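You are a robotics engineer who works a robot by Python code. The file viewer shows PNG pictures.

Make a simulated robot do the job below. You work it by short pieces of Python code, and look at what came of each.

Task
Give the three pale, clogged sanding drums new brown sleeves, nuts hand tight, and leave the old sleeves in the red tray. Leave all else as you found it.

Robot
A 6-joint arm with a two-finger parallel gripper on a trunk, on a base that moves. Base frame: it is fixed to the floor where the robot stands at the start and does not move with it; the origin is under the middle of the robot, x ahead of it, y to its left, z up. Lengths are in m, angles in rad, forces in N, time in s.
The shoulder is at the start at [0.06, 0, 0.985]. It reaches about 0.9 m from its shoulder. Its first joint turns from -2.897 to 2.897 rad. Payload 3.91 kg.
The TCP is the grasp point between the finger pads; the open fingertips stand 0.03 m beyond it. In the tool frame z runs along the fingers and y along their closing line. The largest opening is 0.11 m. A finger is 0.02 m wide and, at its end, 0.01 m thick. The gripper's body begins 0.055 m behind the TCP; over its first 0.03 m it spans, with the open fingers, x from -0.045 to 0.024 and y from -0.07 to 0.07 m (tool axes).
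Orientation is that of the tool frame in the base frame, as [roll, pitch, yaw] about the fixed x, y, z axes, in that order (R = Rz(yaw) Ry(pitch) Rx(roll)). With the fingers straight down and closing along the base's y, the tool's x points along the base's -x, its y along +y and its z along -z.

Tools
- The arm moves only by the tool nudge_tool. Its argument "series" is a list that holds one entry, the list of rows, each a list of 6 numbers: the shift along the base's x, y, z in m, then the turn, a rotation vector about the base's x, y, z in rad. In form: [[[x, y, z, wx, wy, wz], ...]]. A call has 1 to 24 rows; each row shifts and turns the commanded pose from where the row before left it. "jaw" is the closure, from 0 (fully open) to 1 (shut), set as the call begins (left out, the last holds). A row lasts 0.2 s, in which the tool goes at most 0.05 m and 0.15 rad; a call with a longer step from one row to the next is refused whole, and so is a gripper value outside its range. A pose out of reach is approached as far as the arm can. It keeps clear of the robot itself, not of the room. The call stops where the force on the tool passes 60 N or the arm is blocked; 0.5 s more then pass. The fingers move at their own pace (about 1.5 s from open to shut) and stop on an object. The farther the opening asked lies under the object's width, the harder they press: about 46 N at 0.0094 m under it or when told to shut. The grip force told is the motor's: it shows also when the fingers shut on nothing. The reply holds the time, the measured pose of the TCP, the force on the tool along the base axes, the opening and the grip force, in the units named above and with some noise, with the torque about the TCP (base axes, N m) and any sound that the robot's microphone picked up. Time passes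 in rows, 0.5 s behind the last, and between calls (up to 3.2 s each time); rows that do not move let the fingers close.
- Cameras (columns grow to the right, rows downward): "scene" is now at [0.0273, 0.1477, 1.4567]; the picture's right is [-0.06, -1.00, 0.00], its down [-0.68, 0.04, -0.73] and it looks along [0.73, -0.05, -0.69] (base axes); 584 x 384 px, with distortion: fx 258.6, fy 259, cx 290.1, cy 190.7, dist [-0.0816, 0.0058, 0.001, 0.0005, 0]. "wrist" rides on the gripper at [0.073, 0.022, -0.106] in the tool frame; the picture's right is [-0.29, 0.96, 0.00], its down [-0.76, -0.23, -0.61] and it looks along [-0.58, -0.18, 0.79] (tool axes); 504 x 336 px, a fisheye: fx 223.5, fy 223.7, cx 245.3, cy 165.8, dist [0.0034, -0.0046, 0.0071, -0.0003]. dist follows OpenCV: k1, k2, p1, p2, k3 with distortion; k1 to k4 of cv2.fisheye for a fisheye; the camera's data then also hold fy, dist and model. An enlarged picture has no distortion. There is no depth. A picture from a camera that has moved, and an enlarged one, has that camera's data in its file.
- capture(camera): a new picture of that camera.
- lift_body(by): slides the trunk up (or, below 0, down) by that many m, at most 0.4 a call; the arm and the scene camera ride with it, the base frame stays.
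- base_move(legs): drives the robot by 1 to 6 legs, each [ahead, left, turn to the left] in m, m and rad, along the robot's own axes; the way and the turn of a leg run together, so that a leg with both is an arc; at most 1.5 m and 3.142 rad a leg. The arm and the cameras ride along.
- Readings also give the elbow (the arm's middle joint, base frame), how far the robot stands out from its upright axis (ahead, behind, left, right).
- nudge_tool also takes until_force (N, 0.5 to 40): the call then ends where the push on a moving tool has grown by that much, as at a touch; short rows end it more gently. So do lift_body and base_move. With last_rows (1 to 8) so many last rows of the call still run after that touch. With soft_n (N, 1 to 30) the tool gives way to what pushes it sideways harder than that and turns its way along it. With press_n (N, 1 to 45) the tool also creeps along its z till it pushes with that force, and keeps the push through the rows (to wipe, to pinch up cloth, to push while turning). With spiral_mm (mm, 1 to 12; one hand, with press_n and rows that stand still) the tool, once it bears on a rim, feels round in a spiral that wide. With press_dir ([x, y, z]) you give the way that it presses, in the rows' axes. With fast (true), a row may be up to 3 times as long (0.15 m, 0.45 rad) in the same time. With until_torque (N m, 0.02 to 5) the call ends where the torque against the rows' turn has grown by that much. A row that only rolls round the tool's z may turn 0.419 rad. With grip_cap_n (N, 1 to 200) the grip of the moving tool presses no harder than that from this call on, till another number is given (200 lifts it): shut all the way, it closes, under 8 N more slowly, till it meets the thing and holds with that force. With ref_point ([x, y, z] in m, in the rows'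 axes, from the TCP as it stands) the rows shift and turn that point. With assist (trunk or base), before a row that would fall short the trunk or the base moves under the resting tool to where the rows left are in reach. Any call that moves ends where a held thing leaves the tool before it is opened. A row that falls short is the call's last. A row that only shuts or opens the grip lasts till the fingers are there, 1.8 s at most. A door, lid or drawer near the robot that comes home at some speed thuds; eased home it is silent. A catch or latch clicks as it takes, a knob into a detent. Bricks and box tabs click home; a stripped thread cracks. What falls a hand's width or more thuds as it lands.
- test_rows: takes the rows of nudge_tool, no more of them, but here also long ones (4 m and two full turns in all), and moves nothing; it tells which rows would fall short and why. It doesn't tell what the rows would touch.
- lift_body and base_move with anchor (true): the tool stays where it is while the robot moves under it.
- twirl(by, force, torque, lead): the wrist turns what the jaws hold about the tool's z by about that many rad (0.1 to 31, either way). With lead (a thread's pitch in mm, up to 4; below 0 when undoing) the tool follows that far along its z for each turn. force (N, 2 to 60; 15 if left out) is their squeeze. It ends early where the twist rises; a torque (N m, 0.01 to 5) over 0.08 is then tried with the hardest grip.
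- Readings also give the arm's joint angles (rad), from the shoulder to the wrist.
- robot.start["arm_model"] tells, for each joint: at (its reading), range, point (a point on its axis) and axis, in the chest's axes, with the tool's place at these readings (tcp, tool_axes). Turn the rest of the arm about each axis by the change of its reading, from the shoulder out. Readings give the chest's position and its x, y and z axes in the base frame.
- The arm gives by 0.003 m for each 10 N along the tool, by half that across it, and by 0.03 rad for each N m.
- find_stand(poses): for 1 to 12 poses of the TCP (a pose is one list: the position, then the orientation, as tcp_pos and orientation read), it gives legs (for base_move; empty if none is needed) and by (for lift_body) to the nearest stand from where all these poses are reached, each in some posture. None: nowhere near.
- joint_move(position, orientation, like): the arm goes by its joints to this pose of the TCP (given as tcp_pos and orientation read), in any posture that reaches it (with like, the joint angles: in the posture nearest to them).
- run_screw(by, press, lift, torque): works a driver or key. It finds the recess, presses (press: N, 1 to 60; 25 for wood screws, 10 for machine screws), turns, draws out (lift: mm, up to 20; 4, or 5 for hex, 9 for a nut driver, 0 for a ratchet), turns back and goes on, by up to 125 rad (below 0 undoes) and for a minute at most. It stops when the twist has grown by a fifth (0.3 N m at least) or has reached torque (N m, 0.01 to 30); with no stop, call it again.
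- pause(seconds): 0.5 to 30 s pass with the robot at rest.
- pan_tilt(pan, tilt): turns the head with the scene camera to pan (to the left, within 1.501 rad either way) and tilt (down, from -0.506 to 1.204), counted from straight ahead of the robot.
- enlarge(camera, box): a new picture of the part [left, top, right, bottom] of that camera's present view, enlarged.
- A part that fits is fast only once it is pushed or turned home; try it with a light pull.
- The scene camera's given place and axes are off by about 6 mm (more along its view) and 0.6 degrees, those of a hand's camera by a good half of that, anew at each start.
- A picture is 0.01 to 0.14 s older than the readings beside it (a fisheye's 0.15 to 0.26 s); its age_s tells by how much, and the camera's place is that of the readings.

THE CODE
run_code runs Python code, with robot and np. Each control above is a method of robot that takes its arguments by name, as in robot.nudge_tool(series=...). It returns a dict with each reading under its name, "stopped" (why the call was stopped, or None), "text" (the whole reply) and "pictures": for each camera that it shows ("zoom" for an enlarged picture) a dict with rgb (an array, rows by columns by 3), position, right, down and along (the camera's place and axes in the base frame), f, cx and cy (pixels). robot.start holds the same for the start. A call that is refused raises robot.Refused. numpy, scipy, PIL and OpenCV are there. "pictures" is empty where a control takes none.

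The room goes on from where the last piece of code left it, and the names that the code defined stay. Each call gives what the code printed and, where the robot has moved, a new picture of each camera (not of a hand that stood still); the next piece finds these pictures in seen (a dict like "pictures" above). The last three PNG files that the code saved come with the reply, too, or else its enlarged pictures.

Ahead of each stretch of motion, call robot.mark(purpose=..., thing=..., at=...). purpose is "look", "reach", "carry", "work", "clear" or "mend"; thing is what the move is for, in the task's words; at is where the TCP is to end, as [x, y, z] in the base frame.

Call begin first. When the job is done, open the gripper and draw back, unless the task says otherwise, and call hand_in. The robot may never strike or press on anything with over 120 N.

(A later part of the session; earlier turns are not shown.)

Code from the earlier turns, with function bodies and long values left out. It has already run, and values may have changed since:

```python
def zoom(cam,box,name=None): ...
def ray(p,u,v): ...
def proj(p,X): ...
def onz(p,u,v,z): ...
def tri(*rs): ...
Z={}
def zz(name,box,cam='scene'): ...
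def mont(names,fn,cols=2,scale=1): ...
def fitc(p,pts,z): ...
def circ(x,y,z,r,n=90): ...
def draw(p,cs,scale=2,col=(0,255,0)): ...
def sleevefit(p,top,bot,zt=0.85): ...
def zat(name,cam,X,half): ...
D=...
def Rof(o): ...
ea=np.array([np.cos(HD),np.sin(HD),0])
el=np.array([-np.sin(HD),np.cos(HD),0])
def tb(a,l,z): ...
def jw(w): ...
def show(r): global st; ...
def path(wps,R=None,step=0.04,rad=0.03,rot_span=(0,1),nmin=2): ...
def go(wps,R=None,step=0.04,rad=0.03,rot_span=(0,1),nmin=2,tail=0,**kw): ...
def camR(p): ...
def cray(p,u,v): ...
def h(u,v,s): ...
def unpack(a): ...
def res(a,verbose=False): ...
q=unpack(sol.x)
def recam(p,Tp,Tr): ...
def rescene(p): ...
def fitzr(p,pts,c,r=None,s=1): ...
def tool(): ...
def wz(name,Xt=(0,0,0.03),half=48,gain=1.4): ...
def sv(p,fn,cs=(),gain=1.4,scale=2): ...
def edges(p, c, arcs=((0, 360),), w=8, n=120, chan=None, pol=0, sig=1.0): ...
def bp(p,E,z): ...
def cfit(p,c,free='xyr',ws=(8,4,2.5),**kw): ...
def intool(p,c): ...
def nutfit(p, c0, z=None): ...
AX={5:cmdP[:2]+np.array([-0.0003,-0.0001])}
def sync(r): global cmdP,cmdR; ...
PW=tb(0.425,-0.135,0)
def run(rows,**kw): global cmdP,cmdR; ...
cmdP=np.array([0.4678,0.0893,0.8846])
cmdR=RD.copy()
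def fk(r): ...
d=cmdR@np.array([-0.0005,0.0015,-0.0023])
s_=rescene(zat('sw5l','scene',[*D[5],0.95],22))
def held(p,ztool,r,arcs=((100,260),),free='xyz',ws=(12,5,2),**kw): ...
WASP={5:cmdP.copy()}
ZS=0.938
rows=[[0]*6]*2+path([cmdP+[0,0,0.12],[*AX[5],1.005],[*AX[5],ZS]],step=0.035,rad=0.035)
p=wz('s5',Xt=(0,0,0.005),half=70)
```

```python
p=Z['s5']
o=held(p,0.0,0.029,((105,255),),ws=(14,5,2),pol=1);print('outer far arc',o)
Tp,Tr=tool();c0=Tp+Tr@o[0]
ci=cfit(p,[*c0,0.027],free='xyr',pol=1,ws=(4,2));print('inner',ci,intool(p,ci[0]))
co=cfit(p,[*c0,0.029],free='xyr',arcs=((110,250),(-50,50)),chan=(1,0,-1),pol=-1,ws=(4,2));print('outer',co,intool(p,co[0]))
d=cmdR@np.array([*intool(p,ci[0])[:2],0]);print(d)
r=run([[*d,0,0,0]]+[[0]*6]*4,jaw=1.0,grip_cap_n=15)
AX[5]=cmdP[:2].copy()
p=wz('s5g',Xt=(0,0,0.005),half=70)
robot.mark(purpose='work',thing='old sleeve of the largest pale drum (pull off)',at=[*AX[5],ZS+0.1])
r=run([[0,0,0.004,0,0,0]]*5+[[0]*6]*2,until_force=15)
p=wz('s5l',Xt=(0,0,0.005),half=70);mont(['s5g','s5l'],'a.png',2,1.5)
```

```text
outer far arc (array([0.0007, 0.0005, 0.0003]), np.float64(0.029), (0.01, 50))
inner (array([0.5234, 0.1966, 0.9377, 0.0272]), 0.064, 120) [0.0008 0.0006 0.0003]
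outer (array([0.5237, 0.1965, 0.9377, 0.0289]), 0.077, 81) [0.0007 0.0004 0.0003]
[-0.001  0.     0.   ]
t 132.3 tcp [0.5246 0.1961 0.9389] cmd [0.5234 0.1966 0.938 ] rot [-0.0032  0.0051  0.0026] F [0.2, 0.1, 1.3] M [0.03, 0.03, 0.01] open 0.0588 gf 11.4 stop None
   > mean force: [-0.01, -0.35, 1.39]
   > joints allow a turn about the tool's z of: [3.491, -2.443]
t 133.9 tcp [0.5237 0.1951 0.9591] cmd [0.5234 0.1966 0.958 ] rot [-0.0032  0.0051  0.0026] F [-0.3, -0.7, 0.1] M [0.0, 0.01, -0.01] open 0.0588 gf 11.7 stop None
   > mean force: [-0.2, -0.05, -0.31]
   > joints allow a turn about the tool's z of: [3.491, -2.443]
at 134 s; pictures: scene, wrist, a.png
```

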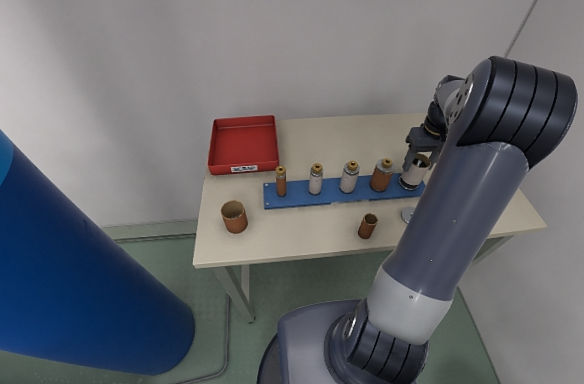

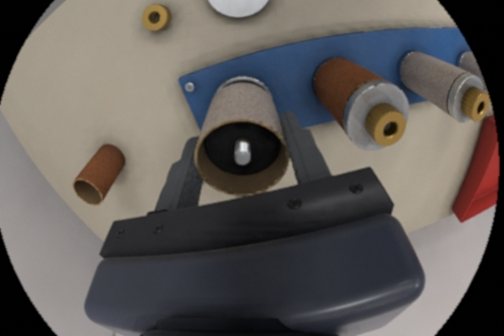

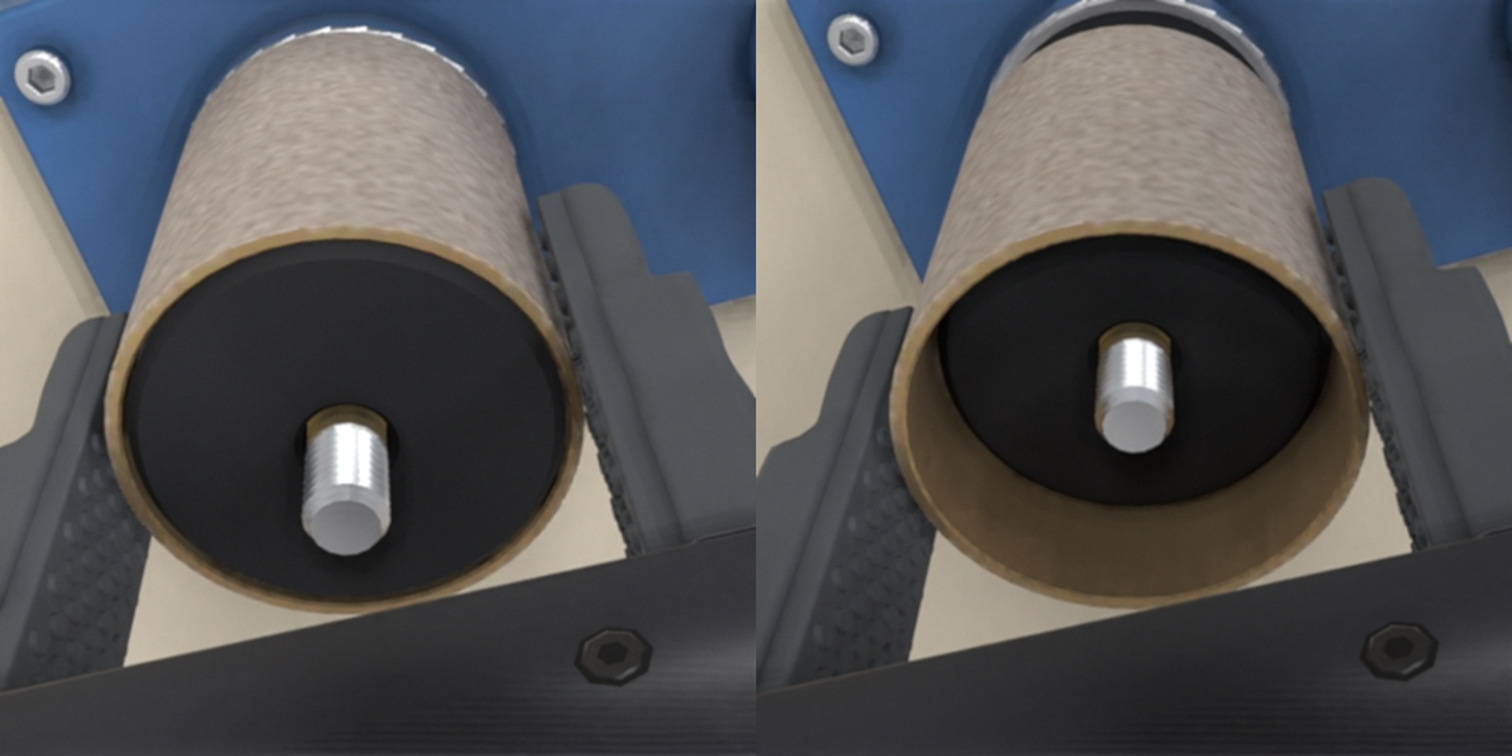

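```python
HO={5:held(Z['s5l'],0.0,0.0272,((-70,70),),free='xy',ws=(6,3,2),pol=1)};print(HO)
t_=rescene(zz('tray',[200,110,290,182]));sv(t_,'a.png',gain=1.3)
c_=rescene(zat('sC3','scene',[0.150,0.543,0.89],24));sv(c_,'b.png',gain=1.3)
for n,X in dict(a=tb(0.70,0.35,0.92),b=tb(0.75,0.255,0.92),c=tb(0.685,0.255,0.92),d=tb(0.70,0.35,0.98),e=tb(0.75,0.255,0.98),f=tb(0.735,0.255,0.98),g=tb(0.69,0.34,0.98)).items():
    d=np.array(X)-cmdP
    print(n,robot.test_rows(series=[[[*d,0,0,0]]])['text'][:110])
```

```text
{5: (array([-0.0007,  0.    ,  0.    ]), np.float64(0.0272), (0.041, 47))}
a every row is in reach
b every row is in reach
c every row is in reach
d every row is in reach
e every row is in reach
f every row is in reach
g every row is in reach
at 134 s; pictures: scene, wrist, a.png, b.png
```

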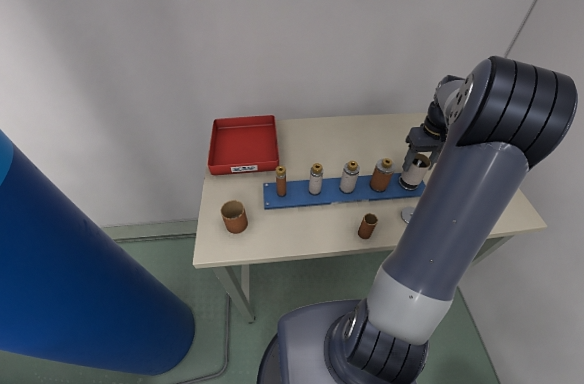

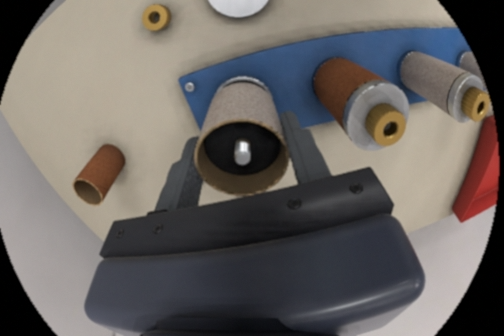

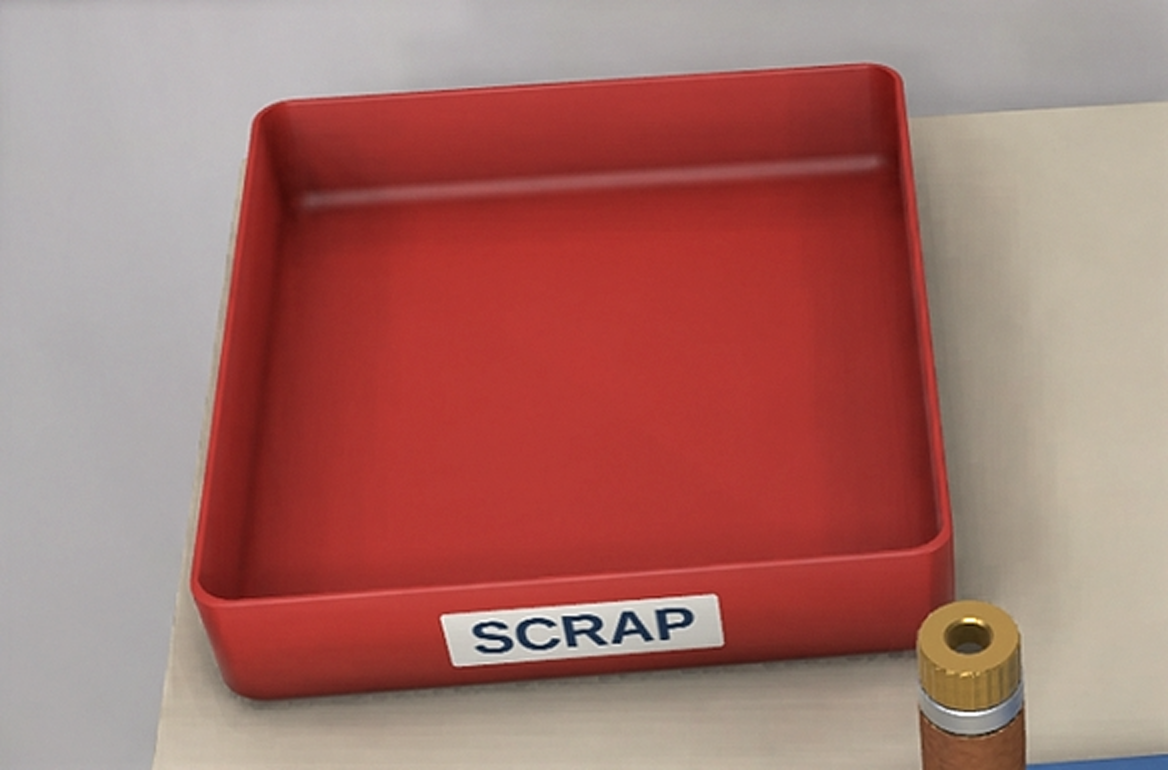

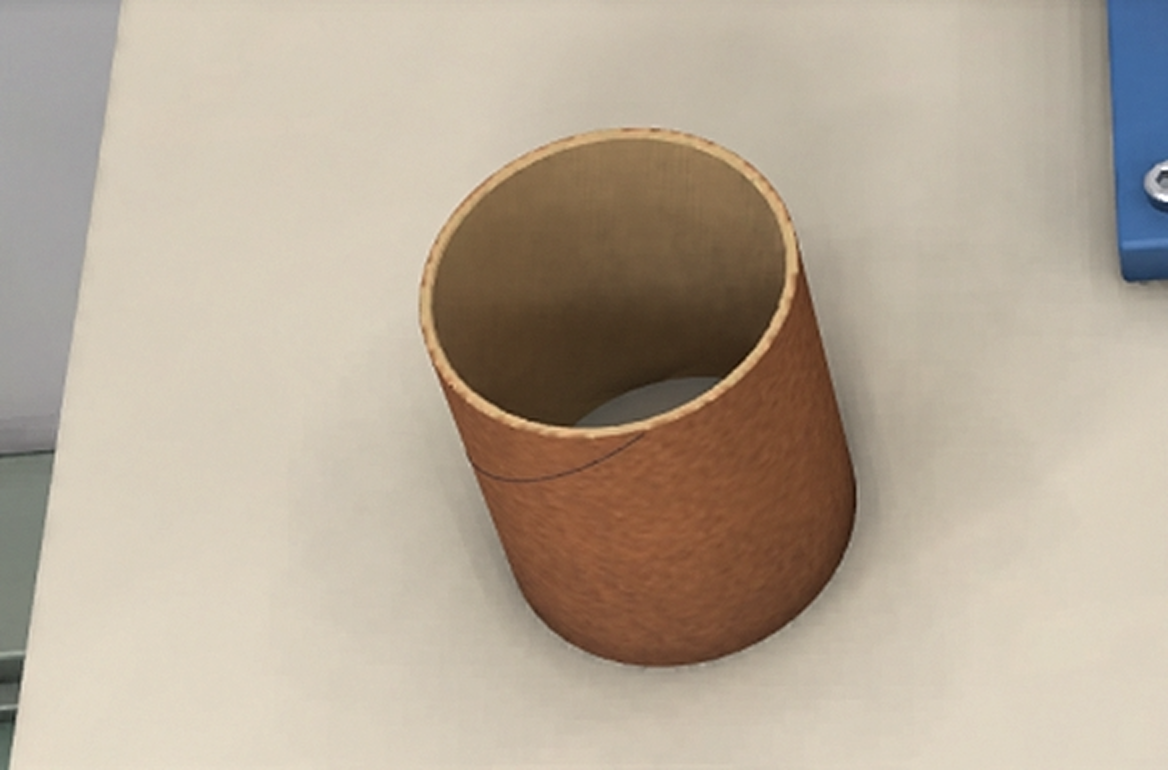

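```python
def al(X): return np.array([X[:2]@ea[:2],X[:2]@el[:2]])
print('bottom front',al(onz(t_,*h(250,699,2),0.853)),al(onz(t_,*h(910,650,2),0.853)))
for z in (0.885,0.895,0.905):
    print(z,[al(onz(t_,*h(u,v,2),z)) for u,v in [(220,604),(925,554),(952,525),(903,85),(870,63),(280,99),(252,125),(191,580)]])
# rim height from the first view as well
print(tri(ray(rescene(Z['tray']),*h(441,615,2)),ray(Z['w3_1'],268,468)))
print('sC',sleevefit(c_,[h(u,v,2) for u,v in [(419,305),(630,127),(801,250),(585,437),(480,187),(745,378),(460,397)]],[h(u,v,2) for u,v in [(857,495),(660,667),(560,637),(790,615)]],0.853))
b_=rescene(zat('sB3','scene',[0.305,0.243,0.89],24))
cB=cfit(b_,[0.3045,0.2435,0.923,0.0155],free='xyr',pol=1,ws=(14,6,3));print('sB',cB);sv(b_,'a.png',[cB[0]])
```

```text
bottom front [0.626  0.4219] [0.6285 0.2278]
0.885 [array([0.634 , 0.4237]), array([0.6363, 0.2215]), array([0.6475, 0.213 ]), array([0.8615, 0.2168]), array([0.875 , 0.2275]), array([0.8722, 0.4285]), array([0.8585, 0.4365]), array([0.6444, 0.433 ])]
0.895 [array([0.6241, 0.4202]), array([0.6264, 0.2217]), array([0.6374, 0.2133]), array([0.8475, 0.217 ]), array([0.8608, 0.2275]), array([0.8581, 0.4249]), array([0.8446, 0.4328]), array([0.6343, 0.4294])]
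0.905 [array([0.6141, 0.4167]), array([0.6164, 0.2218]), array([0.6272, 0.2136]), array([0.8335, 0.2172]), array([0.8466, 0.2275]), array([0.844 , 0.4214]), array([0.8307, 0.4291]), array([0.6242, 0.4257])]
(array([0.3303, 0.7369, 0.7736]), [0.015167316423142788, 0.01516731642314282])
sC (array([0.144 , 0.5401, 0.0291, 0.0689]), np.float64(0.0006792657806804492))
sB (array([0.3007, 0.2423, 0.923 , 0.0153]), 0.071, 120)
at 134 s; pictures: a.png
```

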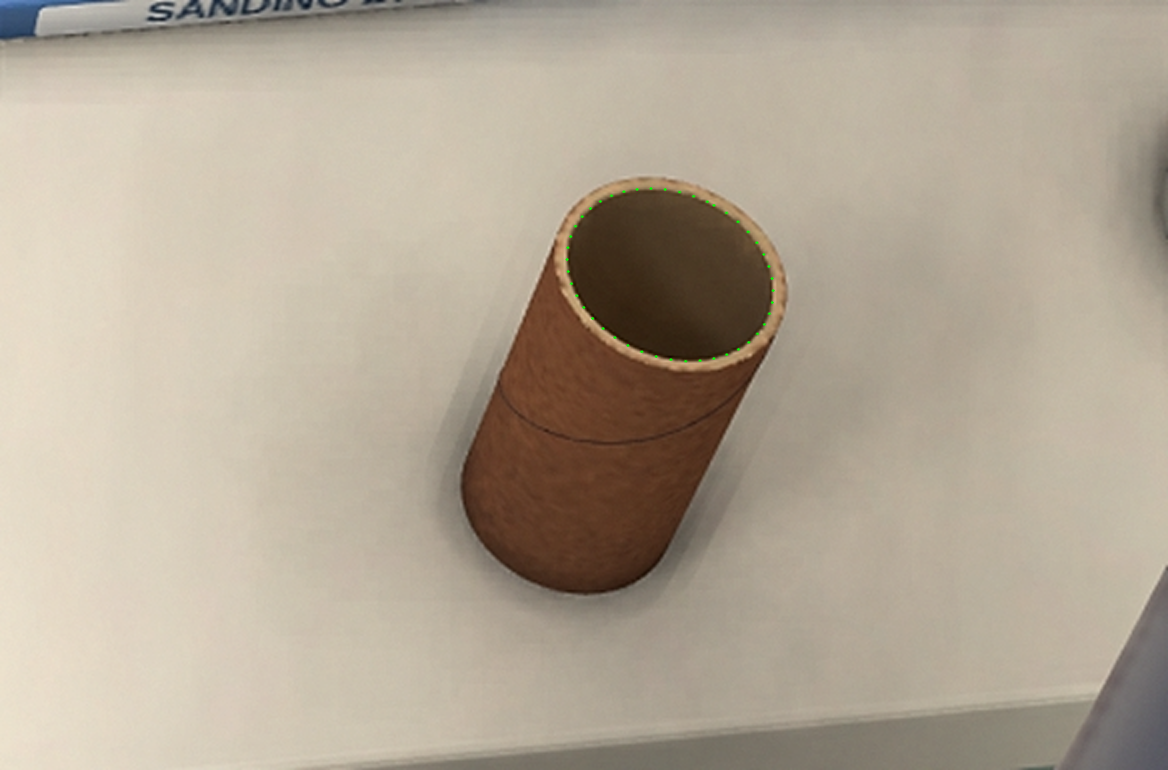

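```python
TS={5:(0.695,0.35),3:(0.745,0.27),2:(0.675,0.265)}
robot.mark(purpose='carry',thing='old sleeve of the largest pale drum, to the red tray',at=list(tb(*TS[5],0.924)))
rows=path([[*AX[5],1.055],tb(0.62,0.11,1.04),tb(*TS[5],0.995),tb(*TS[5],0.934)],step=0.045,rad=0.03)
print(len(rows),robot.test_rows(series=[rows[:24]])['text'])
r=run(rows)
r=run([[0,0,-0.002,0,0,0]]*9,until_force=2.5)
```

```text
17 every row is in reach
t 138.2 tcp [0.3357 0.7008 0.9347] cmd [0.3366 0.7016 0.934 ] rot [-0.0049  0.0038  0.0026] F [0.3, 0.2, 0.0] M [-0.02, 0.01, 0.03] open 0.0588 gf 12.1 stop None
   > joints allow a turn about the tool's z of: [2.443, -3.316]
t 140.3 tcp [0.3385 0.7015 0.9245] cmd [0.3366 0.7016 0.9245] rot [-0.0049  0.0038  0.0026] F [-0.1, 0.1, 1.8] M [-0.01, 0.0, 0.02] open 0.0588 gf 12.2 stop stopped in row 8: the force on the tool changed by as much as was asked; the commanded pose now lies on the row's line, as far along as the tool got
   > joints allow a turn about the tool's z of: [2.443, -3.316]
   > stopped in row 8: the force on the tool changed by as much as was asked; the commanded pose now lies on the row's line, as far along as the tool got
at 140 s; pictures: scene, wrist
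```

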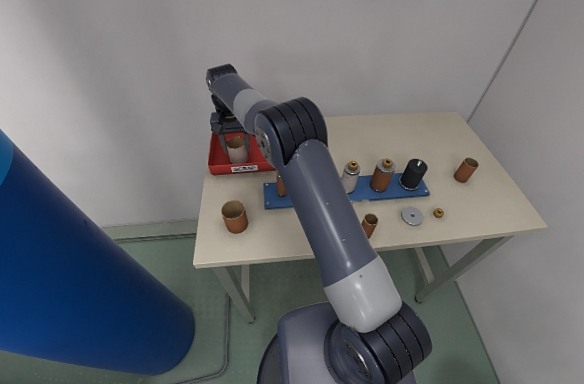

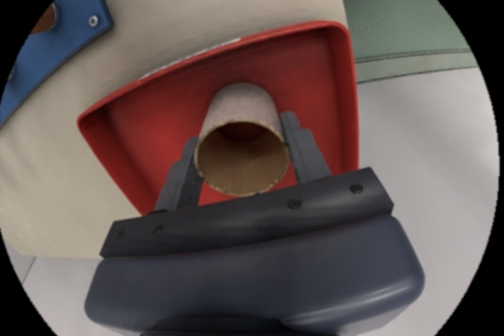

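```python
SC=np.array([0.1445,0.5402])
robot.mark(purpose='reach',thing='big new brown sleeve',at=[*SC,0.923])
rows=[[0]*6]*2+path([cmdP+[0,0,0.06],[*SC,0.985],[*SC,0.923]],step=0.04,rad=0.025)
print(len(rows),robot.test_rows(series=[rows[:24]])['text'])
r=run(rows,jaw=jw(0.08))
p=wz('n5',Xt=(0,0,0.005),half=70)
o=held(p,0.0025,0.029,((105,255),),ws=(30,10,5,2),pol=0);print('outer far arc',o)
Tp,Tr=tool()
ci=cfit(p,[*(Tp+Tr@o[0])[:2],0.9206,0.0272],free='xyr',pol=1,ws=(8,4,2));print('inner',ci,intool(p,ci[0]))
sv(p,'a.png',[ci[0]])
```

```text
13 every row is in reach
t 144.2 tcp [0.1444 0.5389 0.9231] cmd [0.1445 0.5402 0.923 ] rot [-0.0049  0.0038  0.0026] F [-0.9, 0.0, 0.6] M [-0.03, -0.01, 0.01] open 0.0798 gf 0.1 stop None
   > joints allow a turn about the tool's z of: [2.269, -3.665]
outer far arc (array([-0.0036,  0.006 ,  0.0017]), np.float64(0.029), (0.043, 50))
inner (array([0.1441, 0.5475, 0.9206, 0.0271]), 0.051, 120) [-0.0041  0.006   0.0024]
at 144 s; pictures: scene, wrist, a.png
```

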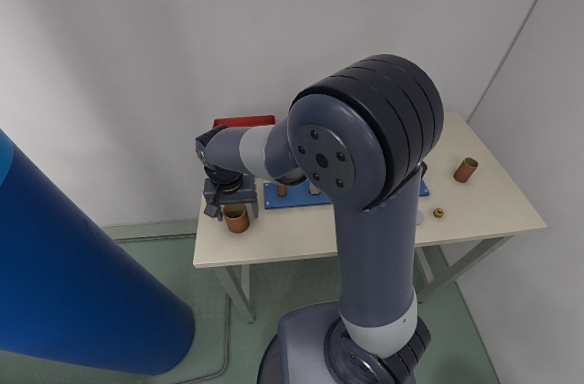

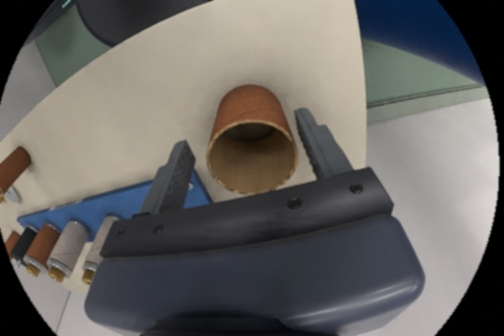

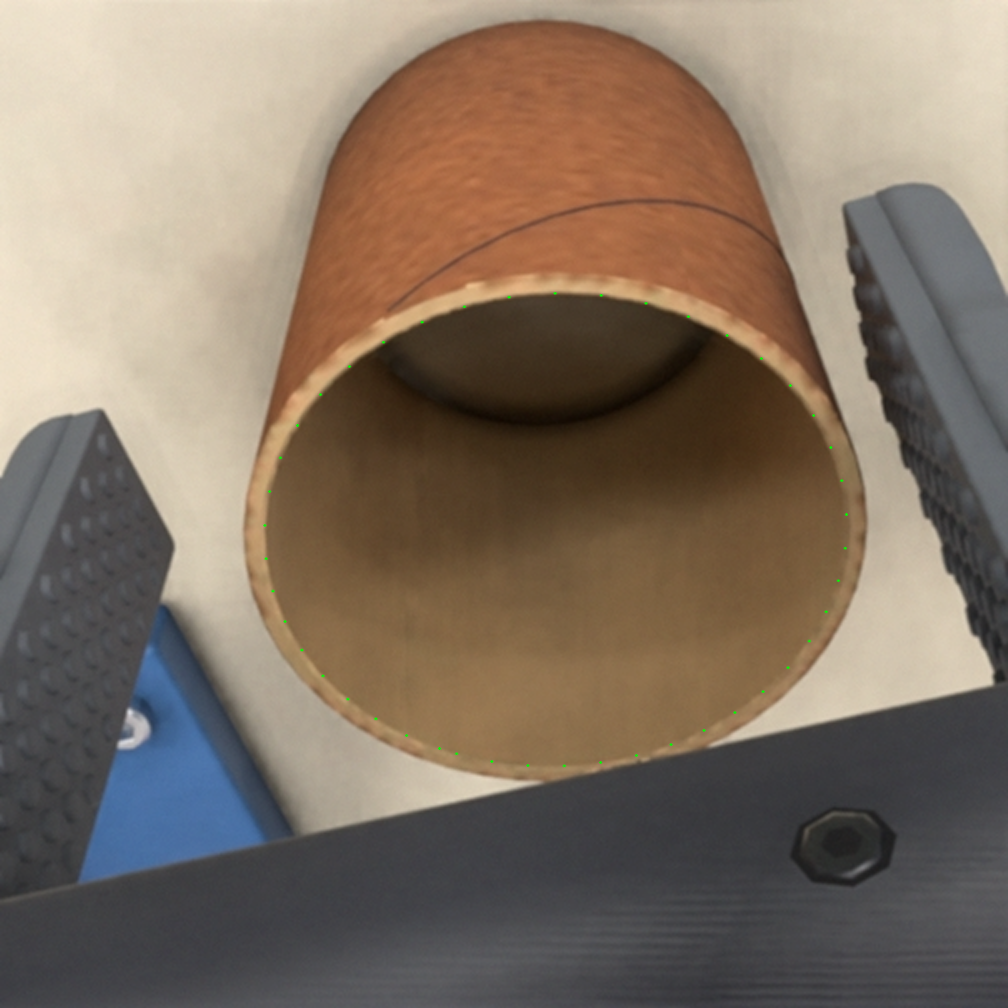

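```python
def rescene(p):
    o=dict(p);o['position']=q['sp'];o['right'],o['down'],o['along']=q['sr'].T;return o
print('sC by scene, fixed pose',sleevefit(rescene(Z['sC3']),[h(u,v,2) for u,v in [(419,305),(630,127),(801,250),(585,437),(480,187),(745,378),(460,397)]],[h(u,v,2) for u,v in [(857,495),(660,667),(560,637),(790,615)]],0.853))
print(cfit(rescene(Z['sB3']),[0.3045,0.2435,0.923,0.0155],free='xyr',pol=1,ws=(14,6,3)))
d=cmdR@np.array([-0.0038,0.006,0])
r=run([[*d/2,0,0,0]]*2,jaw=jw(0.072))
r=run([[0]*6]*4,jaw=1.0,grip_cap_n=15)
p=wz('n5g',Xt=(0,0,0.005),half=70)
o=held(p,0.0022,0.0272,((0,360),),free='xyz',ws=(8,4,2),pol=1);print('inner',o)
o=held(p,0.0022,0.0272,((0,360),),free='xyr',ws=(8,4,2),pol=1);print('inner',o)
print('old',held(Z['s5l'],0.0,0.0272,((-100,100),),free='xyz',ws=(6,3,2),pol=1),held(Z['s5g'],0.0,0.0272,((0,360),),free='xyz',ws=(6,3,2),pol=1))
sv(p,'a.png')
```

```text
sC by scene, fixed pose (array([0.1435, 0.5402, 0.0291, 0.0688]), np.float64(0.000673121357616293))
(array([0.3003, 0.2423, 0.923 , 0.0153]), 0.069, 120)
t 144.9 tcp [0.1438 0.5458 0.9234] cmd [0.1438 0.5473 0.923 ] rot [0.0009 0.0096 0.0016] F [0.0, 0.3, -0.5] M [-0.01, 0.0, 0.02] open 0.0738 gf 0.2 stop None
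   > joints allow a turn about the tool's z of: [2.269, -3.665]
t 147.1 tcp [0.1433 0.5462 0.9234] cmd [0.1438 0.5473 0.923 ] rot [-0.0027 -0.0008  0.0006] F [0.5, -0.2, 0.6] M [0.01, -0.02, -0.01] open 0.0581 gf 13.8 stop None
   > mean force: [-0.13, -0.13, 0.07]
   > joints allow a turn about the tool's z of: [2.269, -3.665]
inner (array([0.0002, 0.0001, 0.0018]), np.float64(0.0272), (0.047, 120))
inner (array([-0.0001,  0.    ,  0.0022]), np.float64(0.02729713984222863), (0.046, 120))
old (array([-0.0005,  0.0001, -0.0003]), np.float64(0.0272), (0.042, 67)) (array([ 0.0001,  0.0004, -0.0013]), np.float64(0.0272), (0.062, 120))
at 147 s; pictures: scene, wrist, a.png
```

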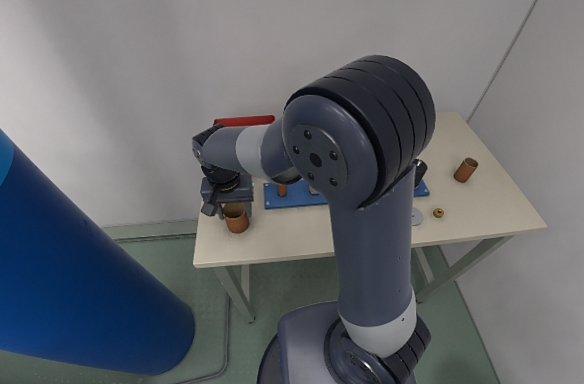

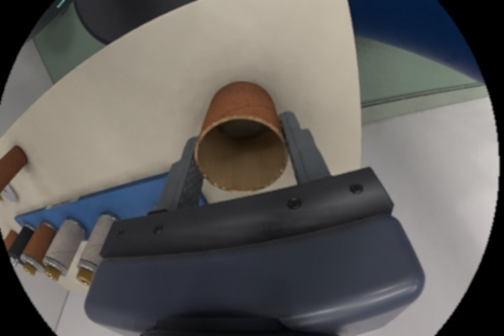

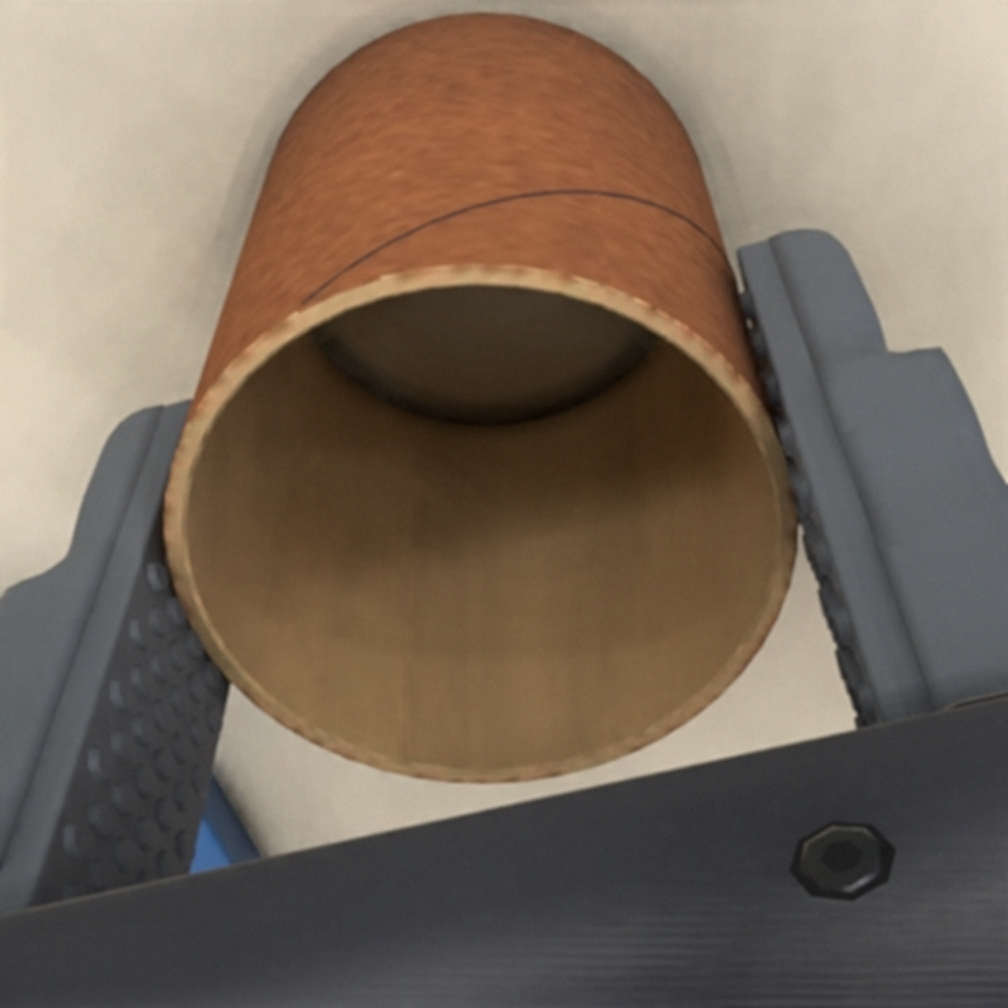

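```python
robot.mark(purpose='carry',thing='big new brown sleeve, onto its drum',at=[*AX[5],0.940])
tgt=AX[5]+(cmdR@np.array([-0.0005,0,0]))[:2]
rows=path([cmdP+[0,0,0.09],tb(0.47,0.20,1.052),[*tgt,1.052],[*tgt,1.018]],step=0.045,rad=0.03)
print(len(rows),robot.test_rows(series=[rows[:24]])['text'])
r=run(rows+[[0]*6])
p=wz('i5',Xt=(0,0,0.03),half=75);sv(p,'a.png',gain=1.8)
s_=rescene(zat('si5','scene',[*D[5],0.95],24));sv(s_,'b.png',gain=1.5)
```

```text
16 every row is in reach
t 151.4 tcp [0.5236 0.1988 1.0162] cmd [0.5238 0.1969 1.018 ] rot [-0.0011  0.0004  0.0006] F [0.5, -0.4, -0.5] M [0.01, 0.02, 0.0] open 0.0581 gf 13.1 stop None
   > joints allow a turn about the tool's z of: [3.491, -2.443]
at 151 s; pictures: scene, wrist, a.png, b.png
```

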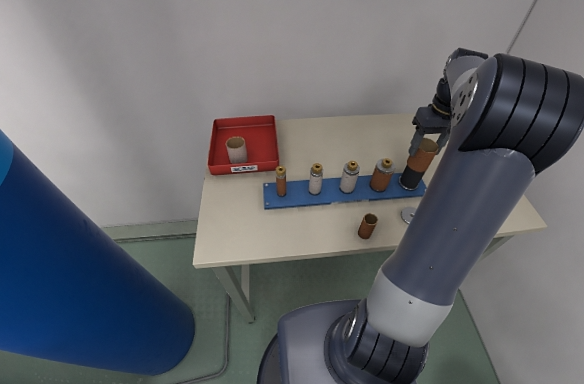

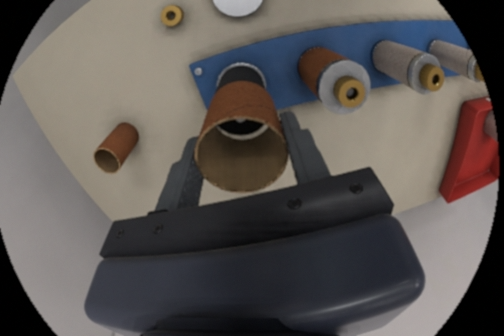

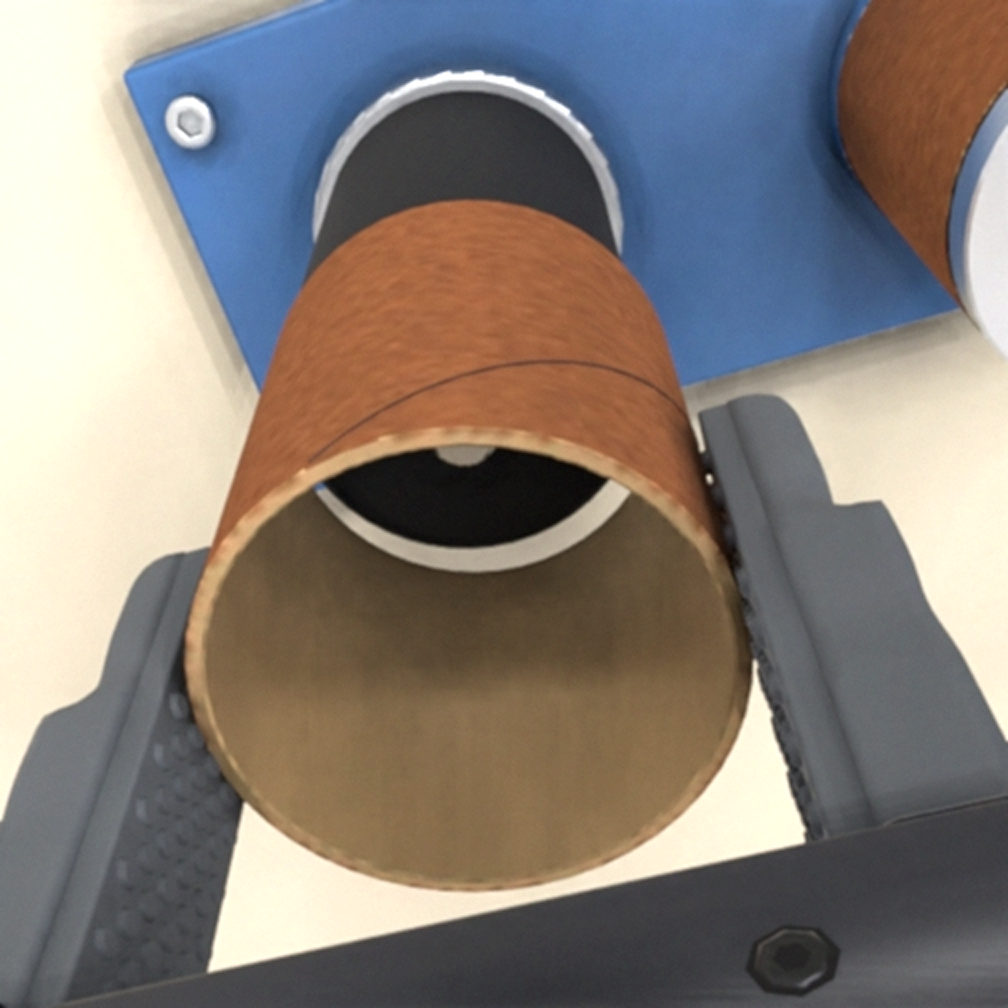

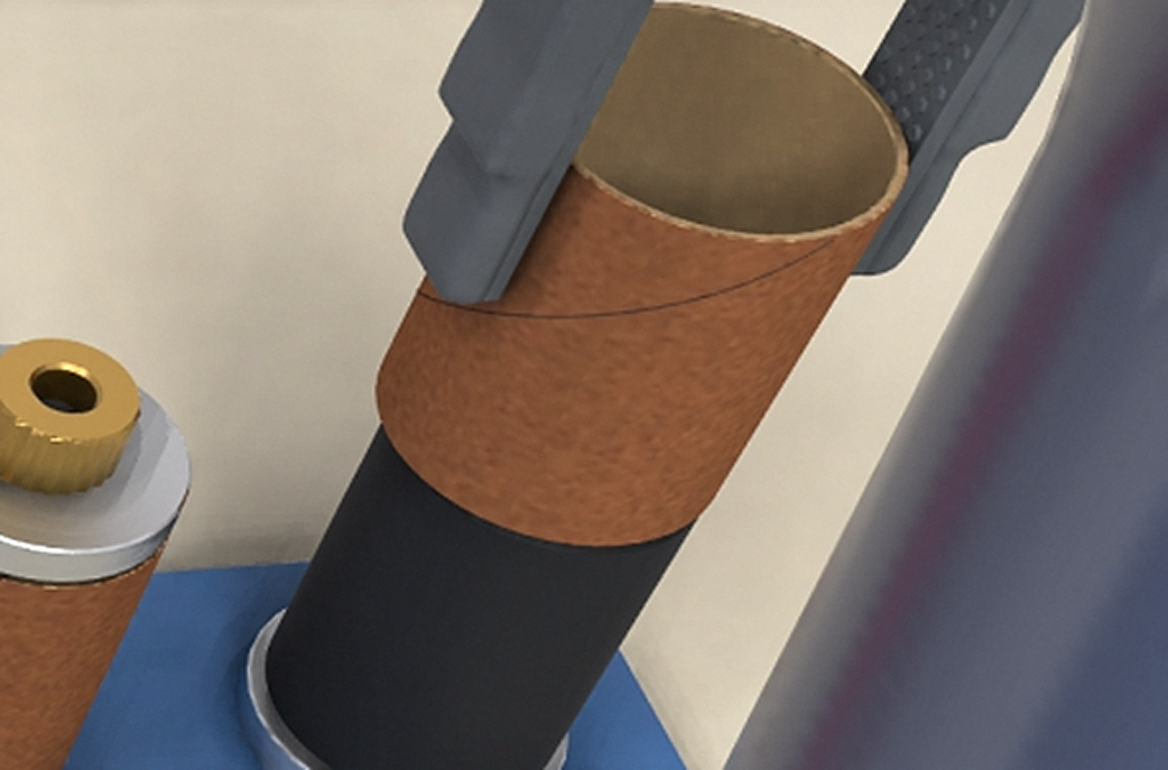

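```python
p=Z['i5'];Tp,Tr=p['tool']
print('sleeve low inner',held(p,0.0718,0.0272,((125,205),),free='xy',ws=(6,3,2),pol=-1))
print('sleeve low outer',held(p,0.0718,0.029,((-70,40),),free='xy',ws=(6,3,2)))
print('core far top',held(p,Tp[2]-0.9385,0.0248,((120,210),),free='xyr',ws=(8,3,2),pol=1))
print('core foot',held(p,Tp[2]-0.868,0.0265,((-90,60),),free='xyr',ws=(8,3,2),pol=1))
p=Z['s5l'];Tp,Tr=p['tool']
print('ref core far top',held(p,Tp[2]-0.9385,0.0265,((120,210),),free='xyr',ws=(8,3,2),pol=1))
p=Z['s5'];Tp,Tr=p['tool']
print('ref core top face',held(p,Tp[2]-0.9385,0.0245,((-70,40),),free='xyr',ws=(4,3,2)))
```

```text
sleeve low inner (array([-0.0002, -0.0001,  0.0718]), np.float64(0.0272), (0.007, 26))
sleeve low outer (array([ 0.0003, -0.0001,  0.0718]), np.float64(0.029), (0.013, 37))
core far top (array([ 0.    , -0.0017,  0.0795]), np.float64(0.02706051213124769), (0.003, 24))
core foot (array([-0.0005, -0.002 ,  0.15  ]), np.float64(0.02738960819943311), (0.013, 48))
ref core far top (array([-0.0016,  0.0002,  0.0195]), np.float64(0.026882456492698922), (0.063, 30))
ref core top face (array([ 0.002 , -0.0008, -0.0005]), np.float64(0.02327315363102091), (0.077, 37))
at 151 s; pictures: none, as the robot has not moved
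```

```python
robot.mark(purpose='work',thing='big new brown sleeve (slide onto its drum)',at=[*AX[5],0.940])
d=cmdR@np.array([-0.0002,-0.0017,0.002])
rows=[[*d,0,0,0]]+[[0,0,-0.003,0,0,0]]*3+[[0,0,-0.005,0,0,0]]*12+[[0,0,-0.002,0,0,0]]*6
r=run(rows,until_force=5)
p=wz('i5b',Xt=(0,0,0.005),half=70);sv(p,'a.png',gain=1.6)
s_=rescene(zat('si5b','scene',[*D[5],0.92],24));sv(s_,'b.png',gain=1.5)
```

```text
t 155.3 tcp [0.5242 0.1954 0.9494] cmd [0.525  0.1957 0.9494] rot [-0.0008  0.0019  0.0016] F [-3.1, 0.9, -0.5] M [-0.02, 0.01, -0.02] open 0.0581 gf 13.4 stop stopped in row 17: the force on the tool changed by as much as was asked; the commanded pose now lies on the row's line, as far along as the tool got
   > joints allow a turn about the tool's z of: [3.491, -2.443]
   > stopped in row 17: the force on the tool changed by as much as was asked; the commanded pose now lies on the row's line, as far along as the tool got
at 155 s; pictures: scene, wrist, a.png, b.png
```

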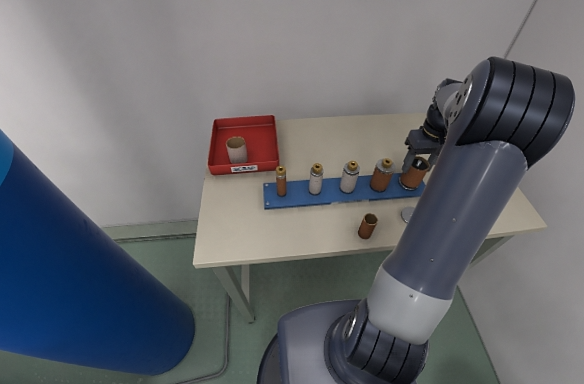

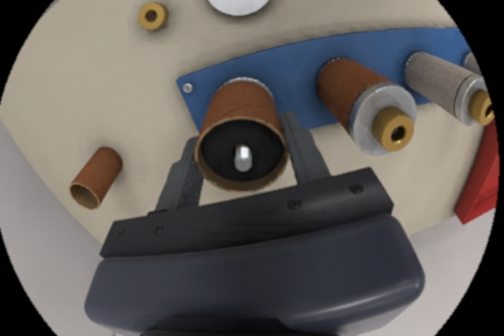

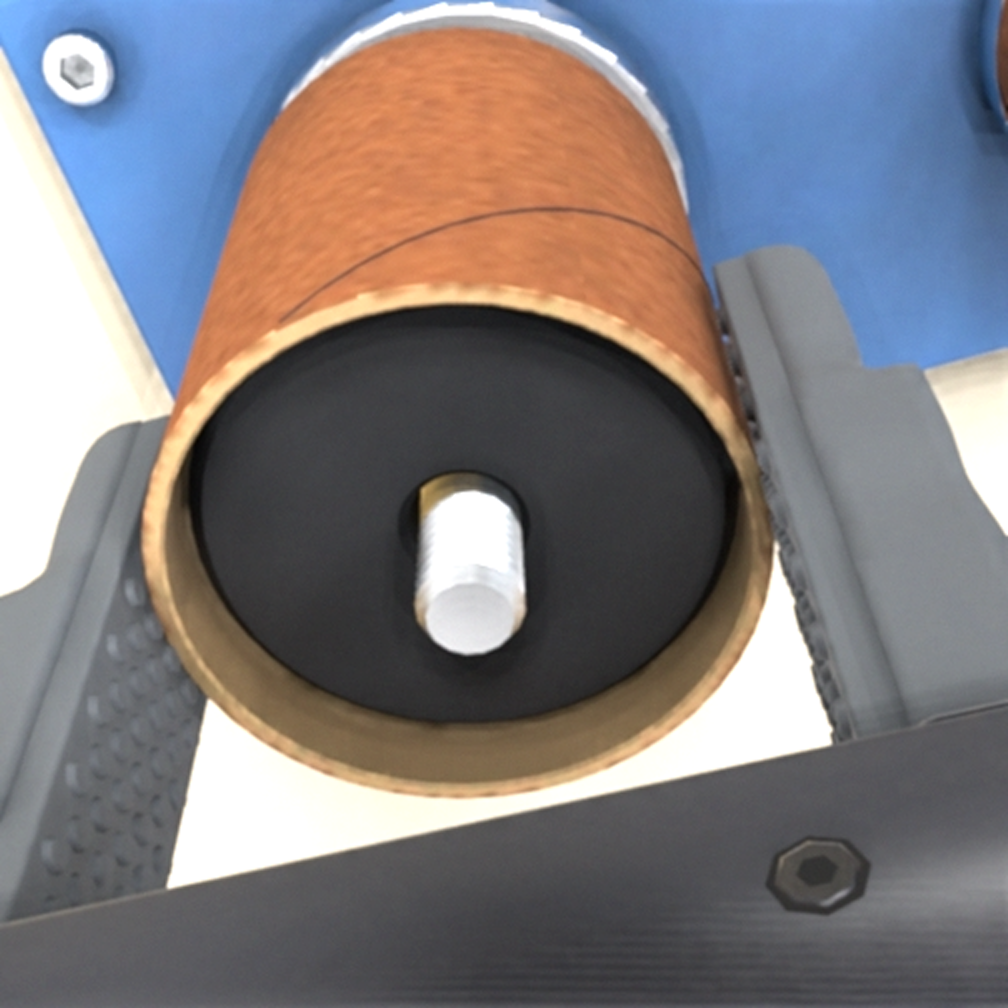

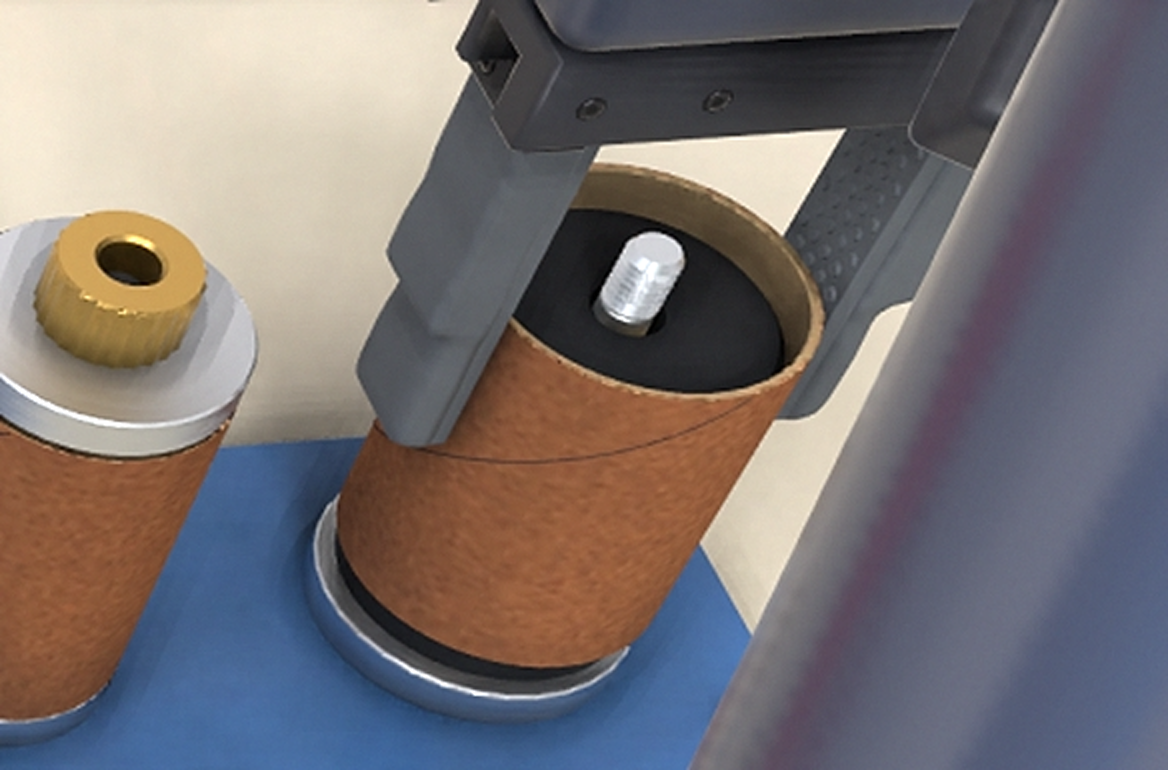

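```python
d=np.r_[AX[5]+[0.0002,0]-cmdP[:2],-0.002]
r=run([[*d,0,0,0]]+[[0,0,-0.002,0,0,0]]*7,until_force=6)
p=wz('i5c',Xt=(0,0,0.005),half=70);sv(p,'a.png',gain=1.4)
s_=rescene(zat('si5c','scene',[*D[5],0.92],24));sv(s_,'b.png',gain=1.5)
```

```text
t 157.2 tcp [0.526  0.1953 0.9403] cmd [0.5236 0.1966 0.9403] rot [ 0.0009 -0.0005 -0.0004] F [-0.5, -0.5, 1.4] M [0.01, -0.02, 0.0] open 0.0581 gf 13.8 stop stopped in row 7: the force on the tool changed by as much as was asked; the commanded pose now lies on the row's line, as far along as the tool got
   > joints allow a turn about the tool's z of: [3.491, -2.443]
   > stopped in row 7: the force on the tool changed by as much as was asked; the commanded pose now lies on the row's line, as far along as the tool got
at 157 s; pictures: scene, wrist, a.png, b.png
```

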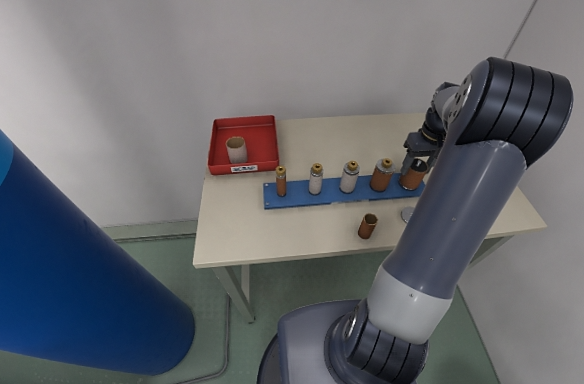

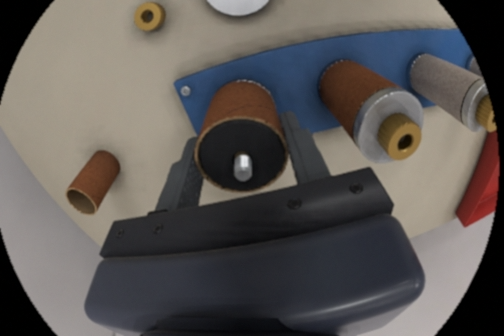

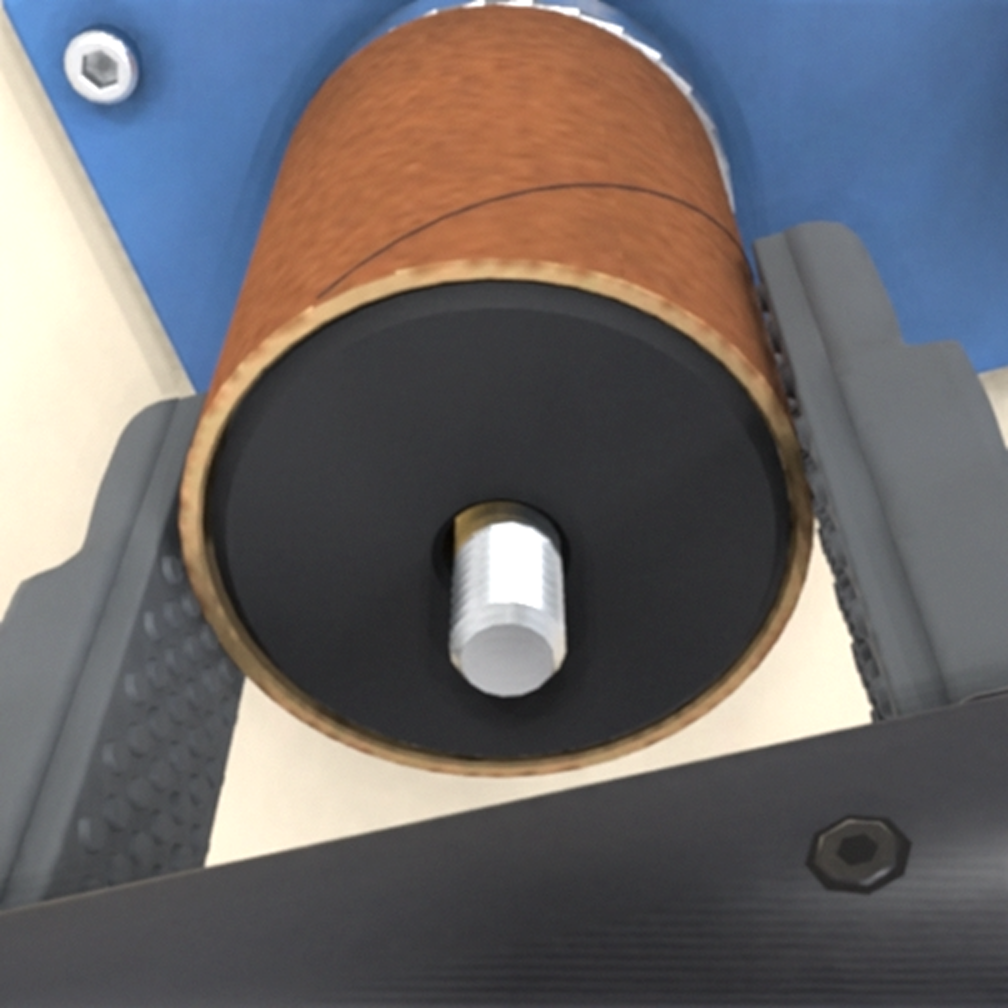

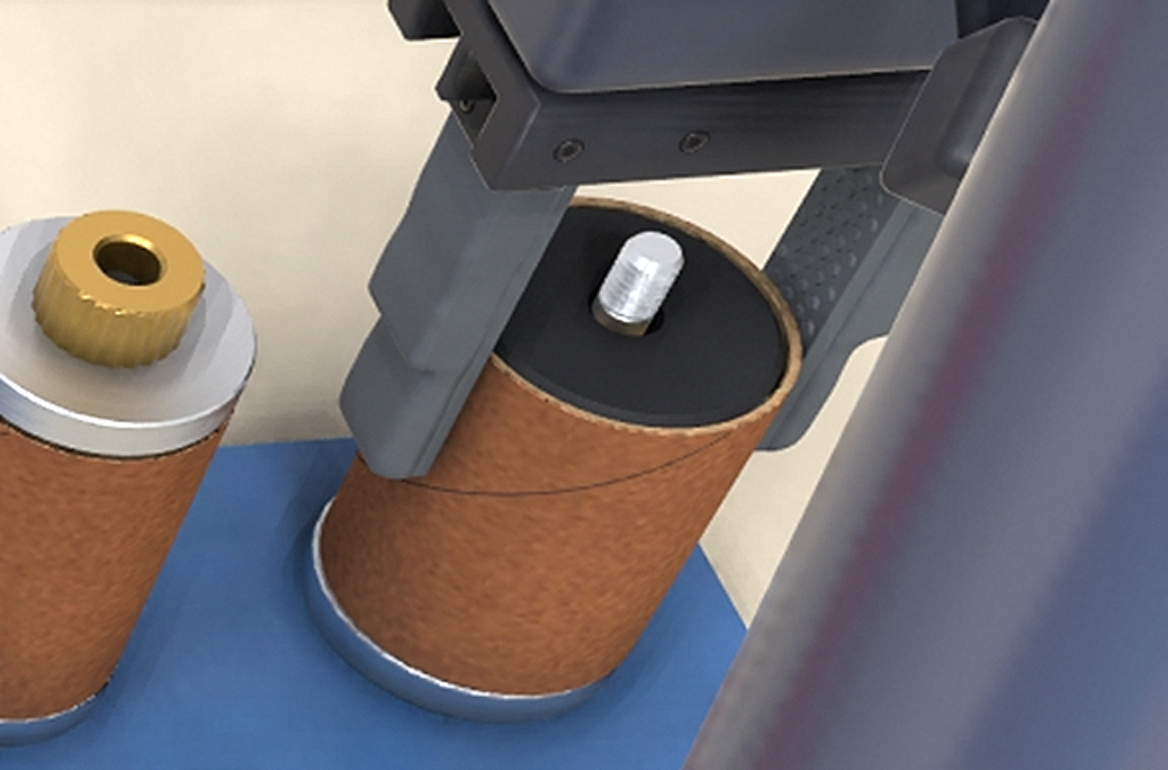

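```python
p=Z['i5c'];Tp,Tr=p['tool']
print('stud top',held(p,Tp[2]-0.955,0.0038,((0,360),),free='xyr',ws=(8,3,2)))
robot.mark(purpose='reach',thing='washer of the largest drum',at=list(WASP[5]))
rows=[[0]*6]*2+path([cmdP+[0,0,0.065],[*WASP[5][:2],0.995],WASP[5]+[0,0,0.0005]],step=0.035,rad=0.02)
r=run(rows,jaw=jw(0.074))
p=wz('pw5b',half=60);o=held(p,0.024,0.0288,((100,260),));print(o,held(p,0.024,0.0061,((0,360),),free='xyr',ws=(14,4,2)))
print('before',held(Z['pw5'],0.024,0.0061,((0,360),),free='xyr',ws=(14,4,2)))
sv(p,'a.png')
```

```text
stud top (array([ 0.0001,  0.0012, -0.0147]), np.float64(0.003941292423196122), (0.013, 120))
t 160.2 tcp [0.4186 0.1501 0.8852] cmd [0.419  0.1527 0.8828] rot [-0.0003  0.001  -0.0004] F [0.4, 0.2, 0.2] M [0.01, 0.01, 0.01] open 0.0743 gf 0.0 stop None
   > joints allow a turn about the tool's z of: [3.491, -2.269]
(array([-0.0007,  0.0002,  0.028 ]), np.float64(0.0288), (0.01, 54)) (array([0.0018, 0.001 , 0.024 ]), np.float64(0.005183904055415963), (0.004, 120))
before (array([0.0003, 0.0003, 0.024 ]), np.float64(0.005331792522501819), (0.002, 120))
at 160 s; pictures: scene, wrist, a.png
```

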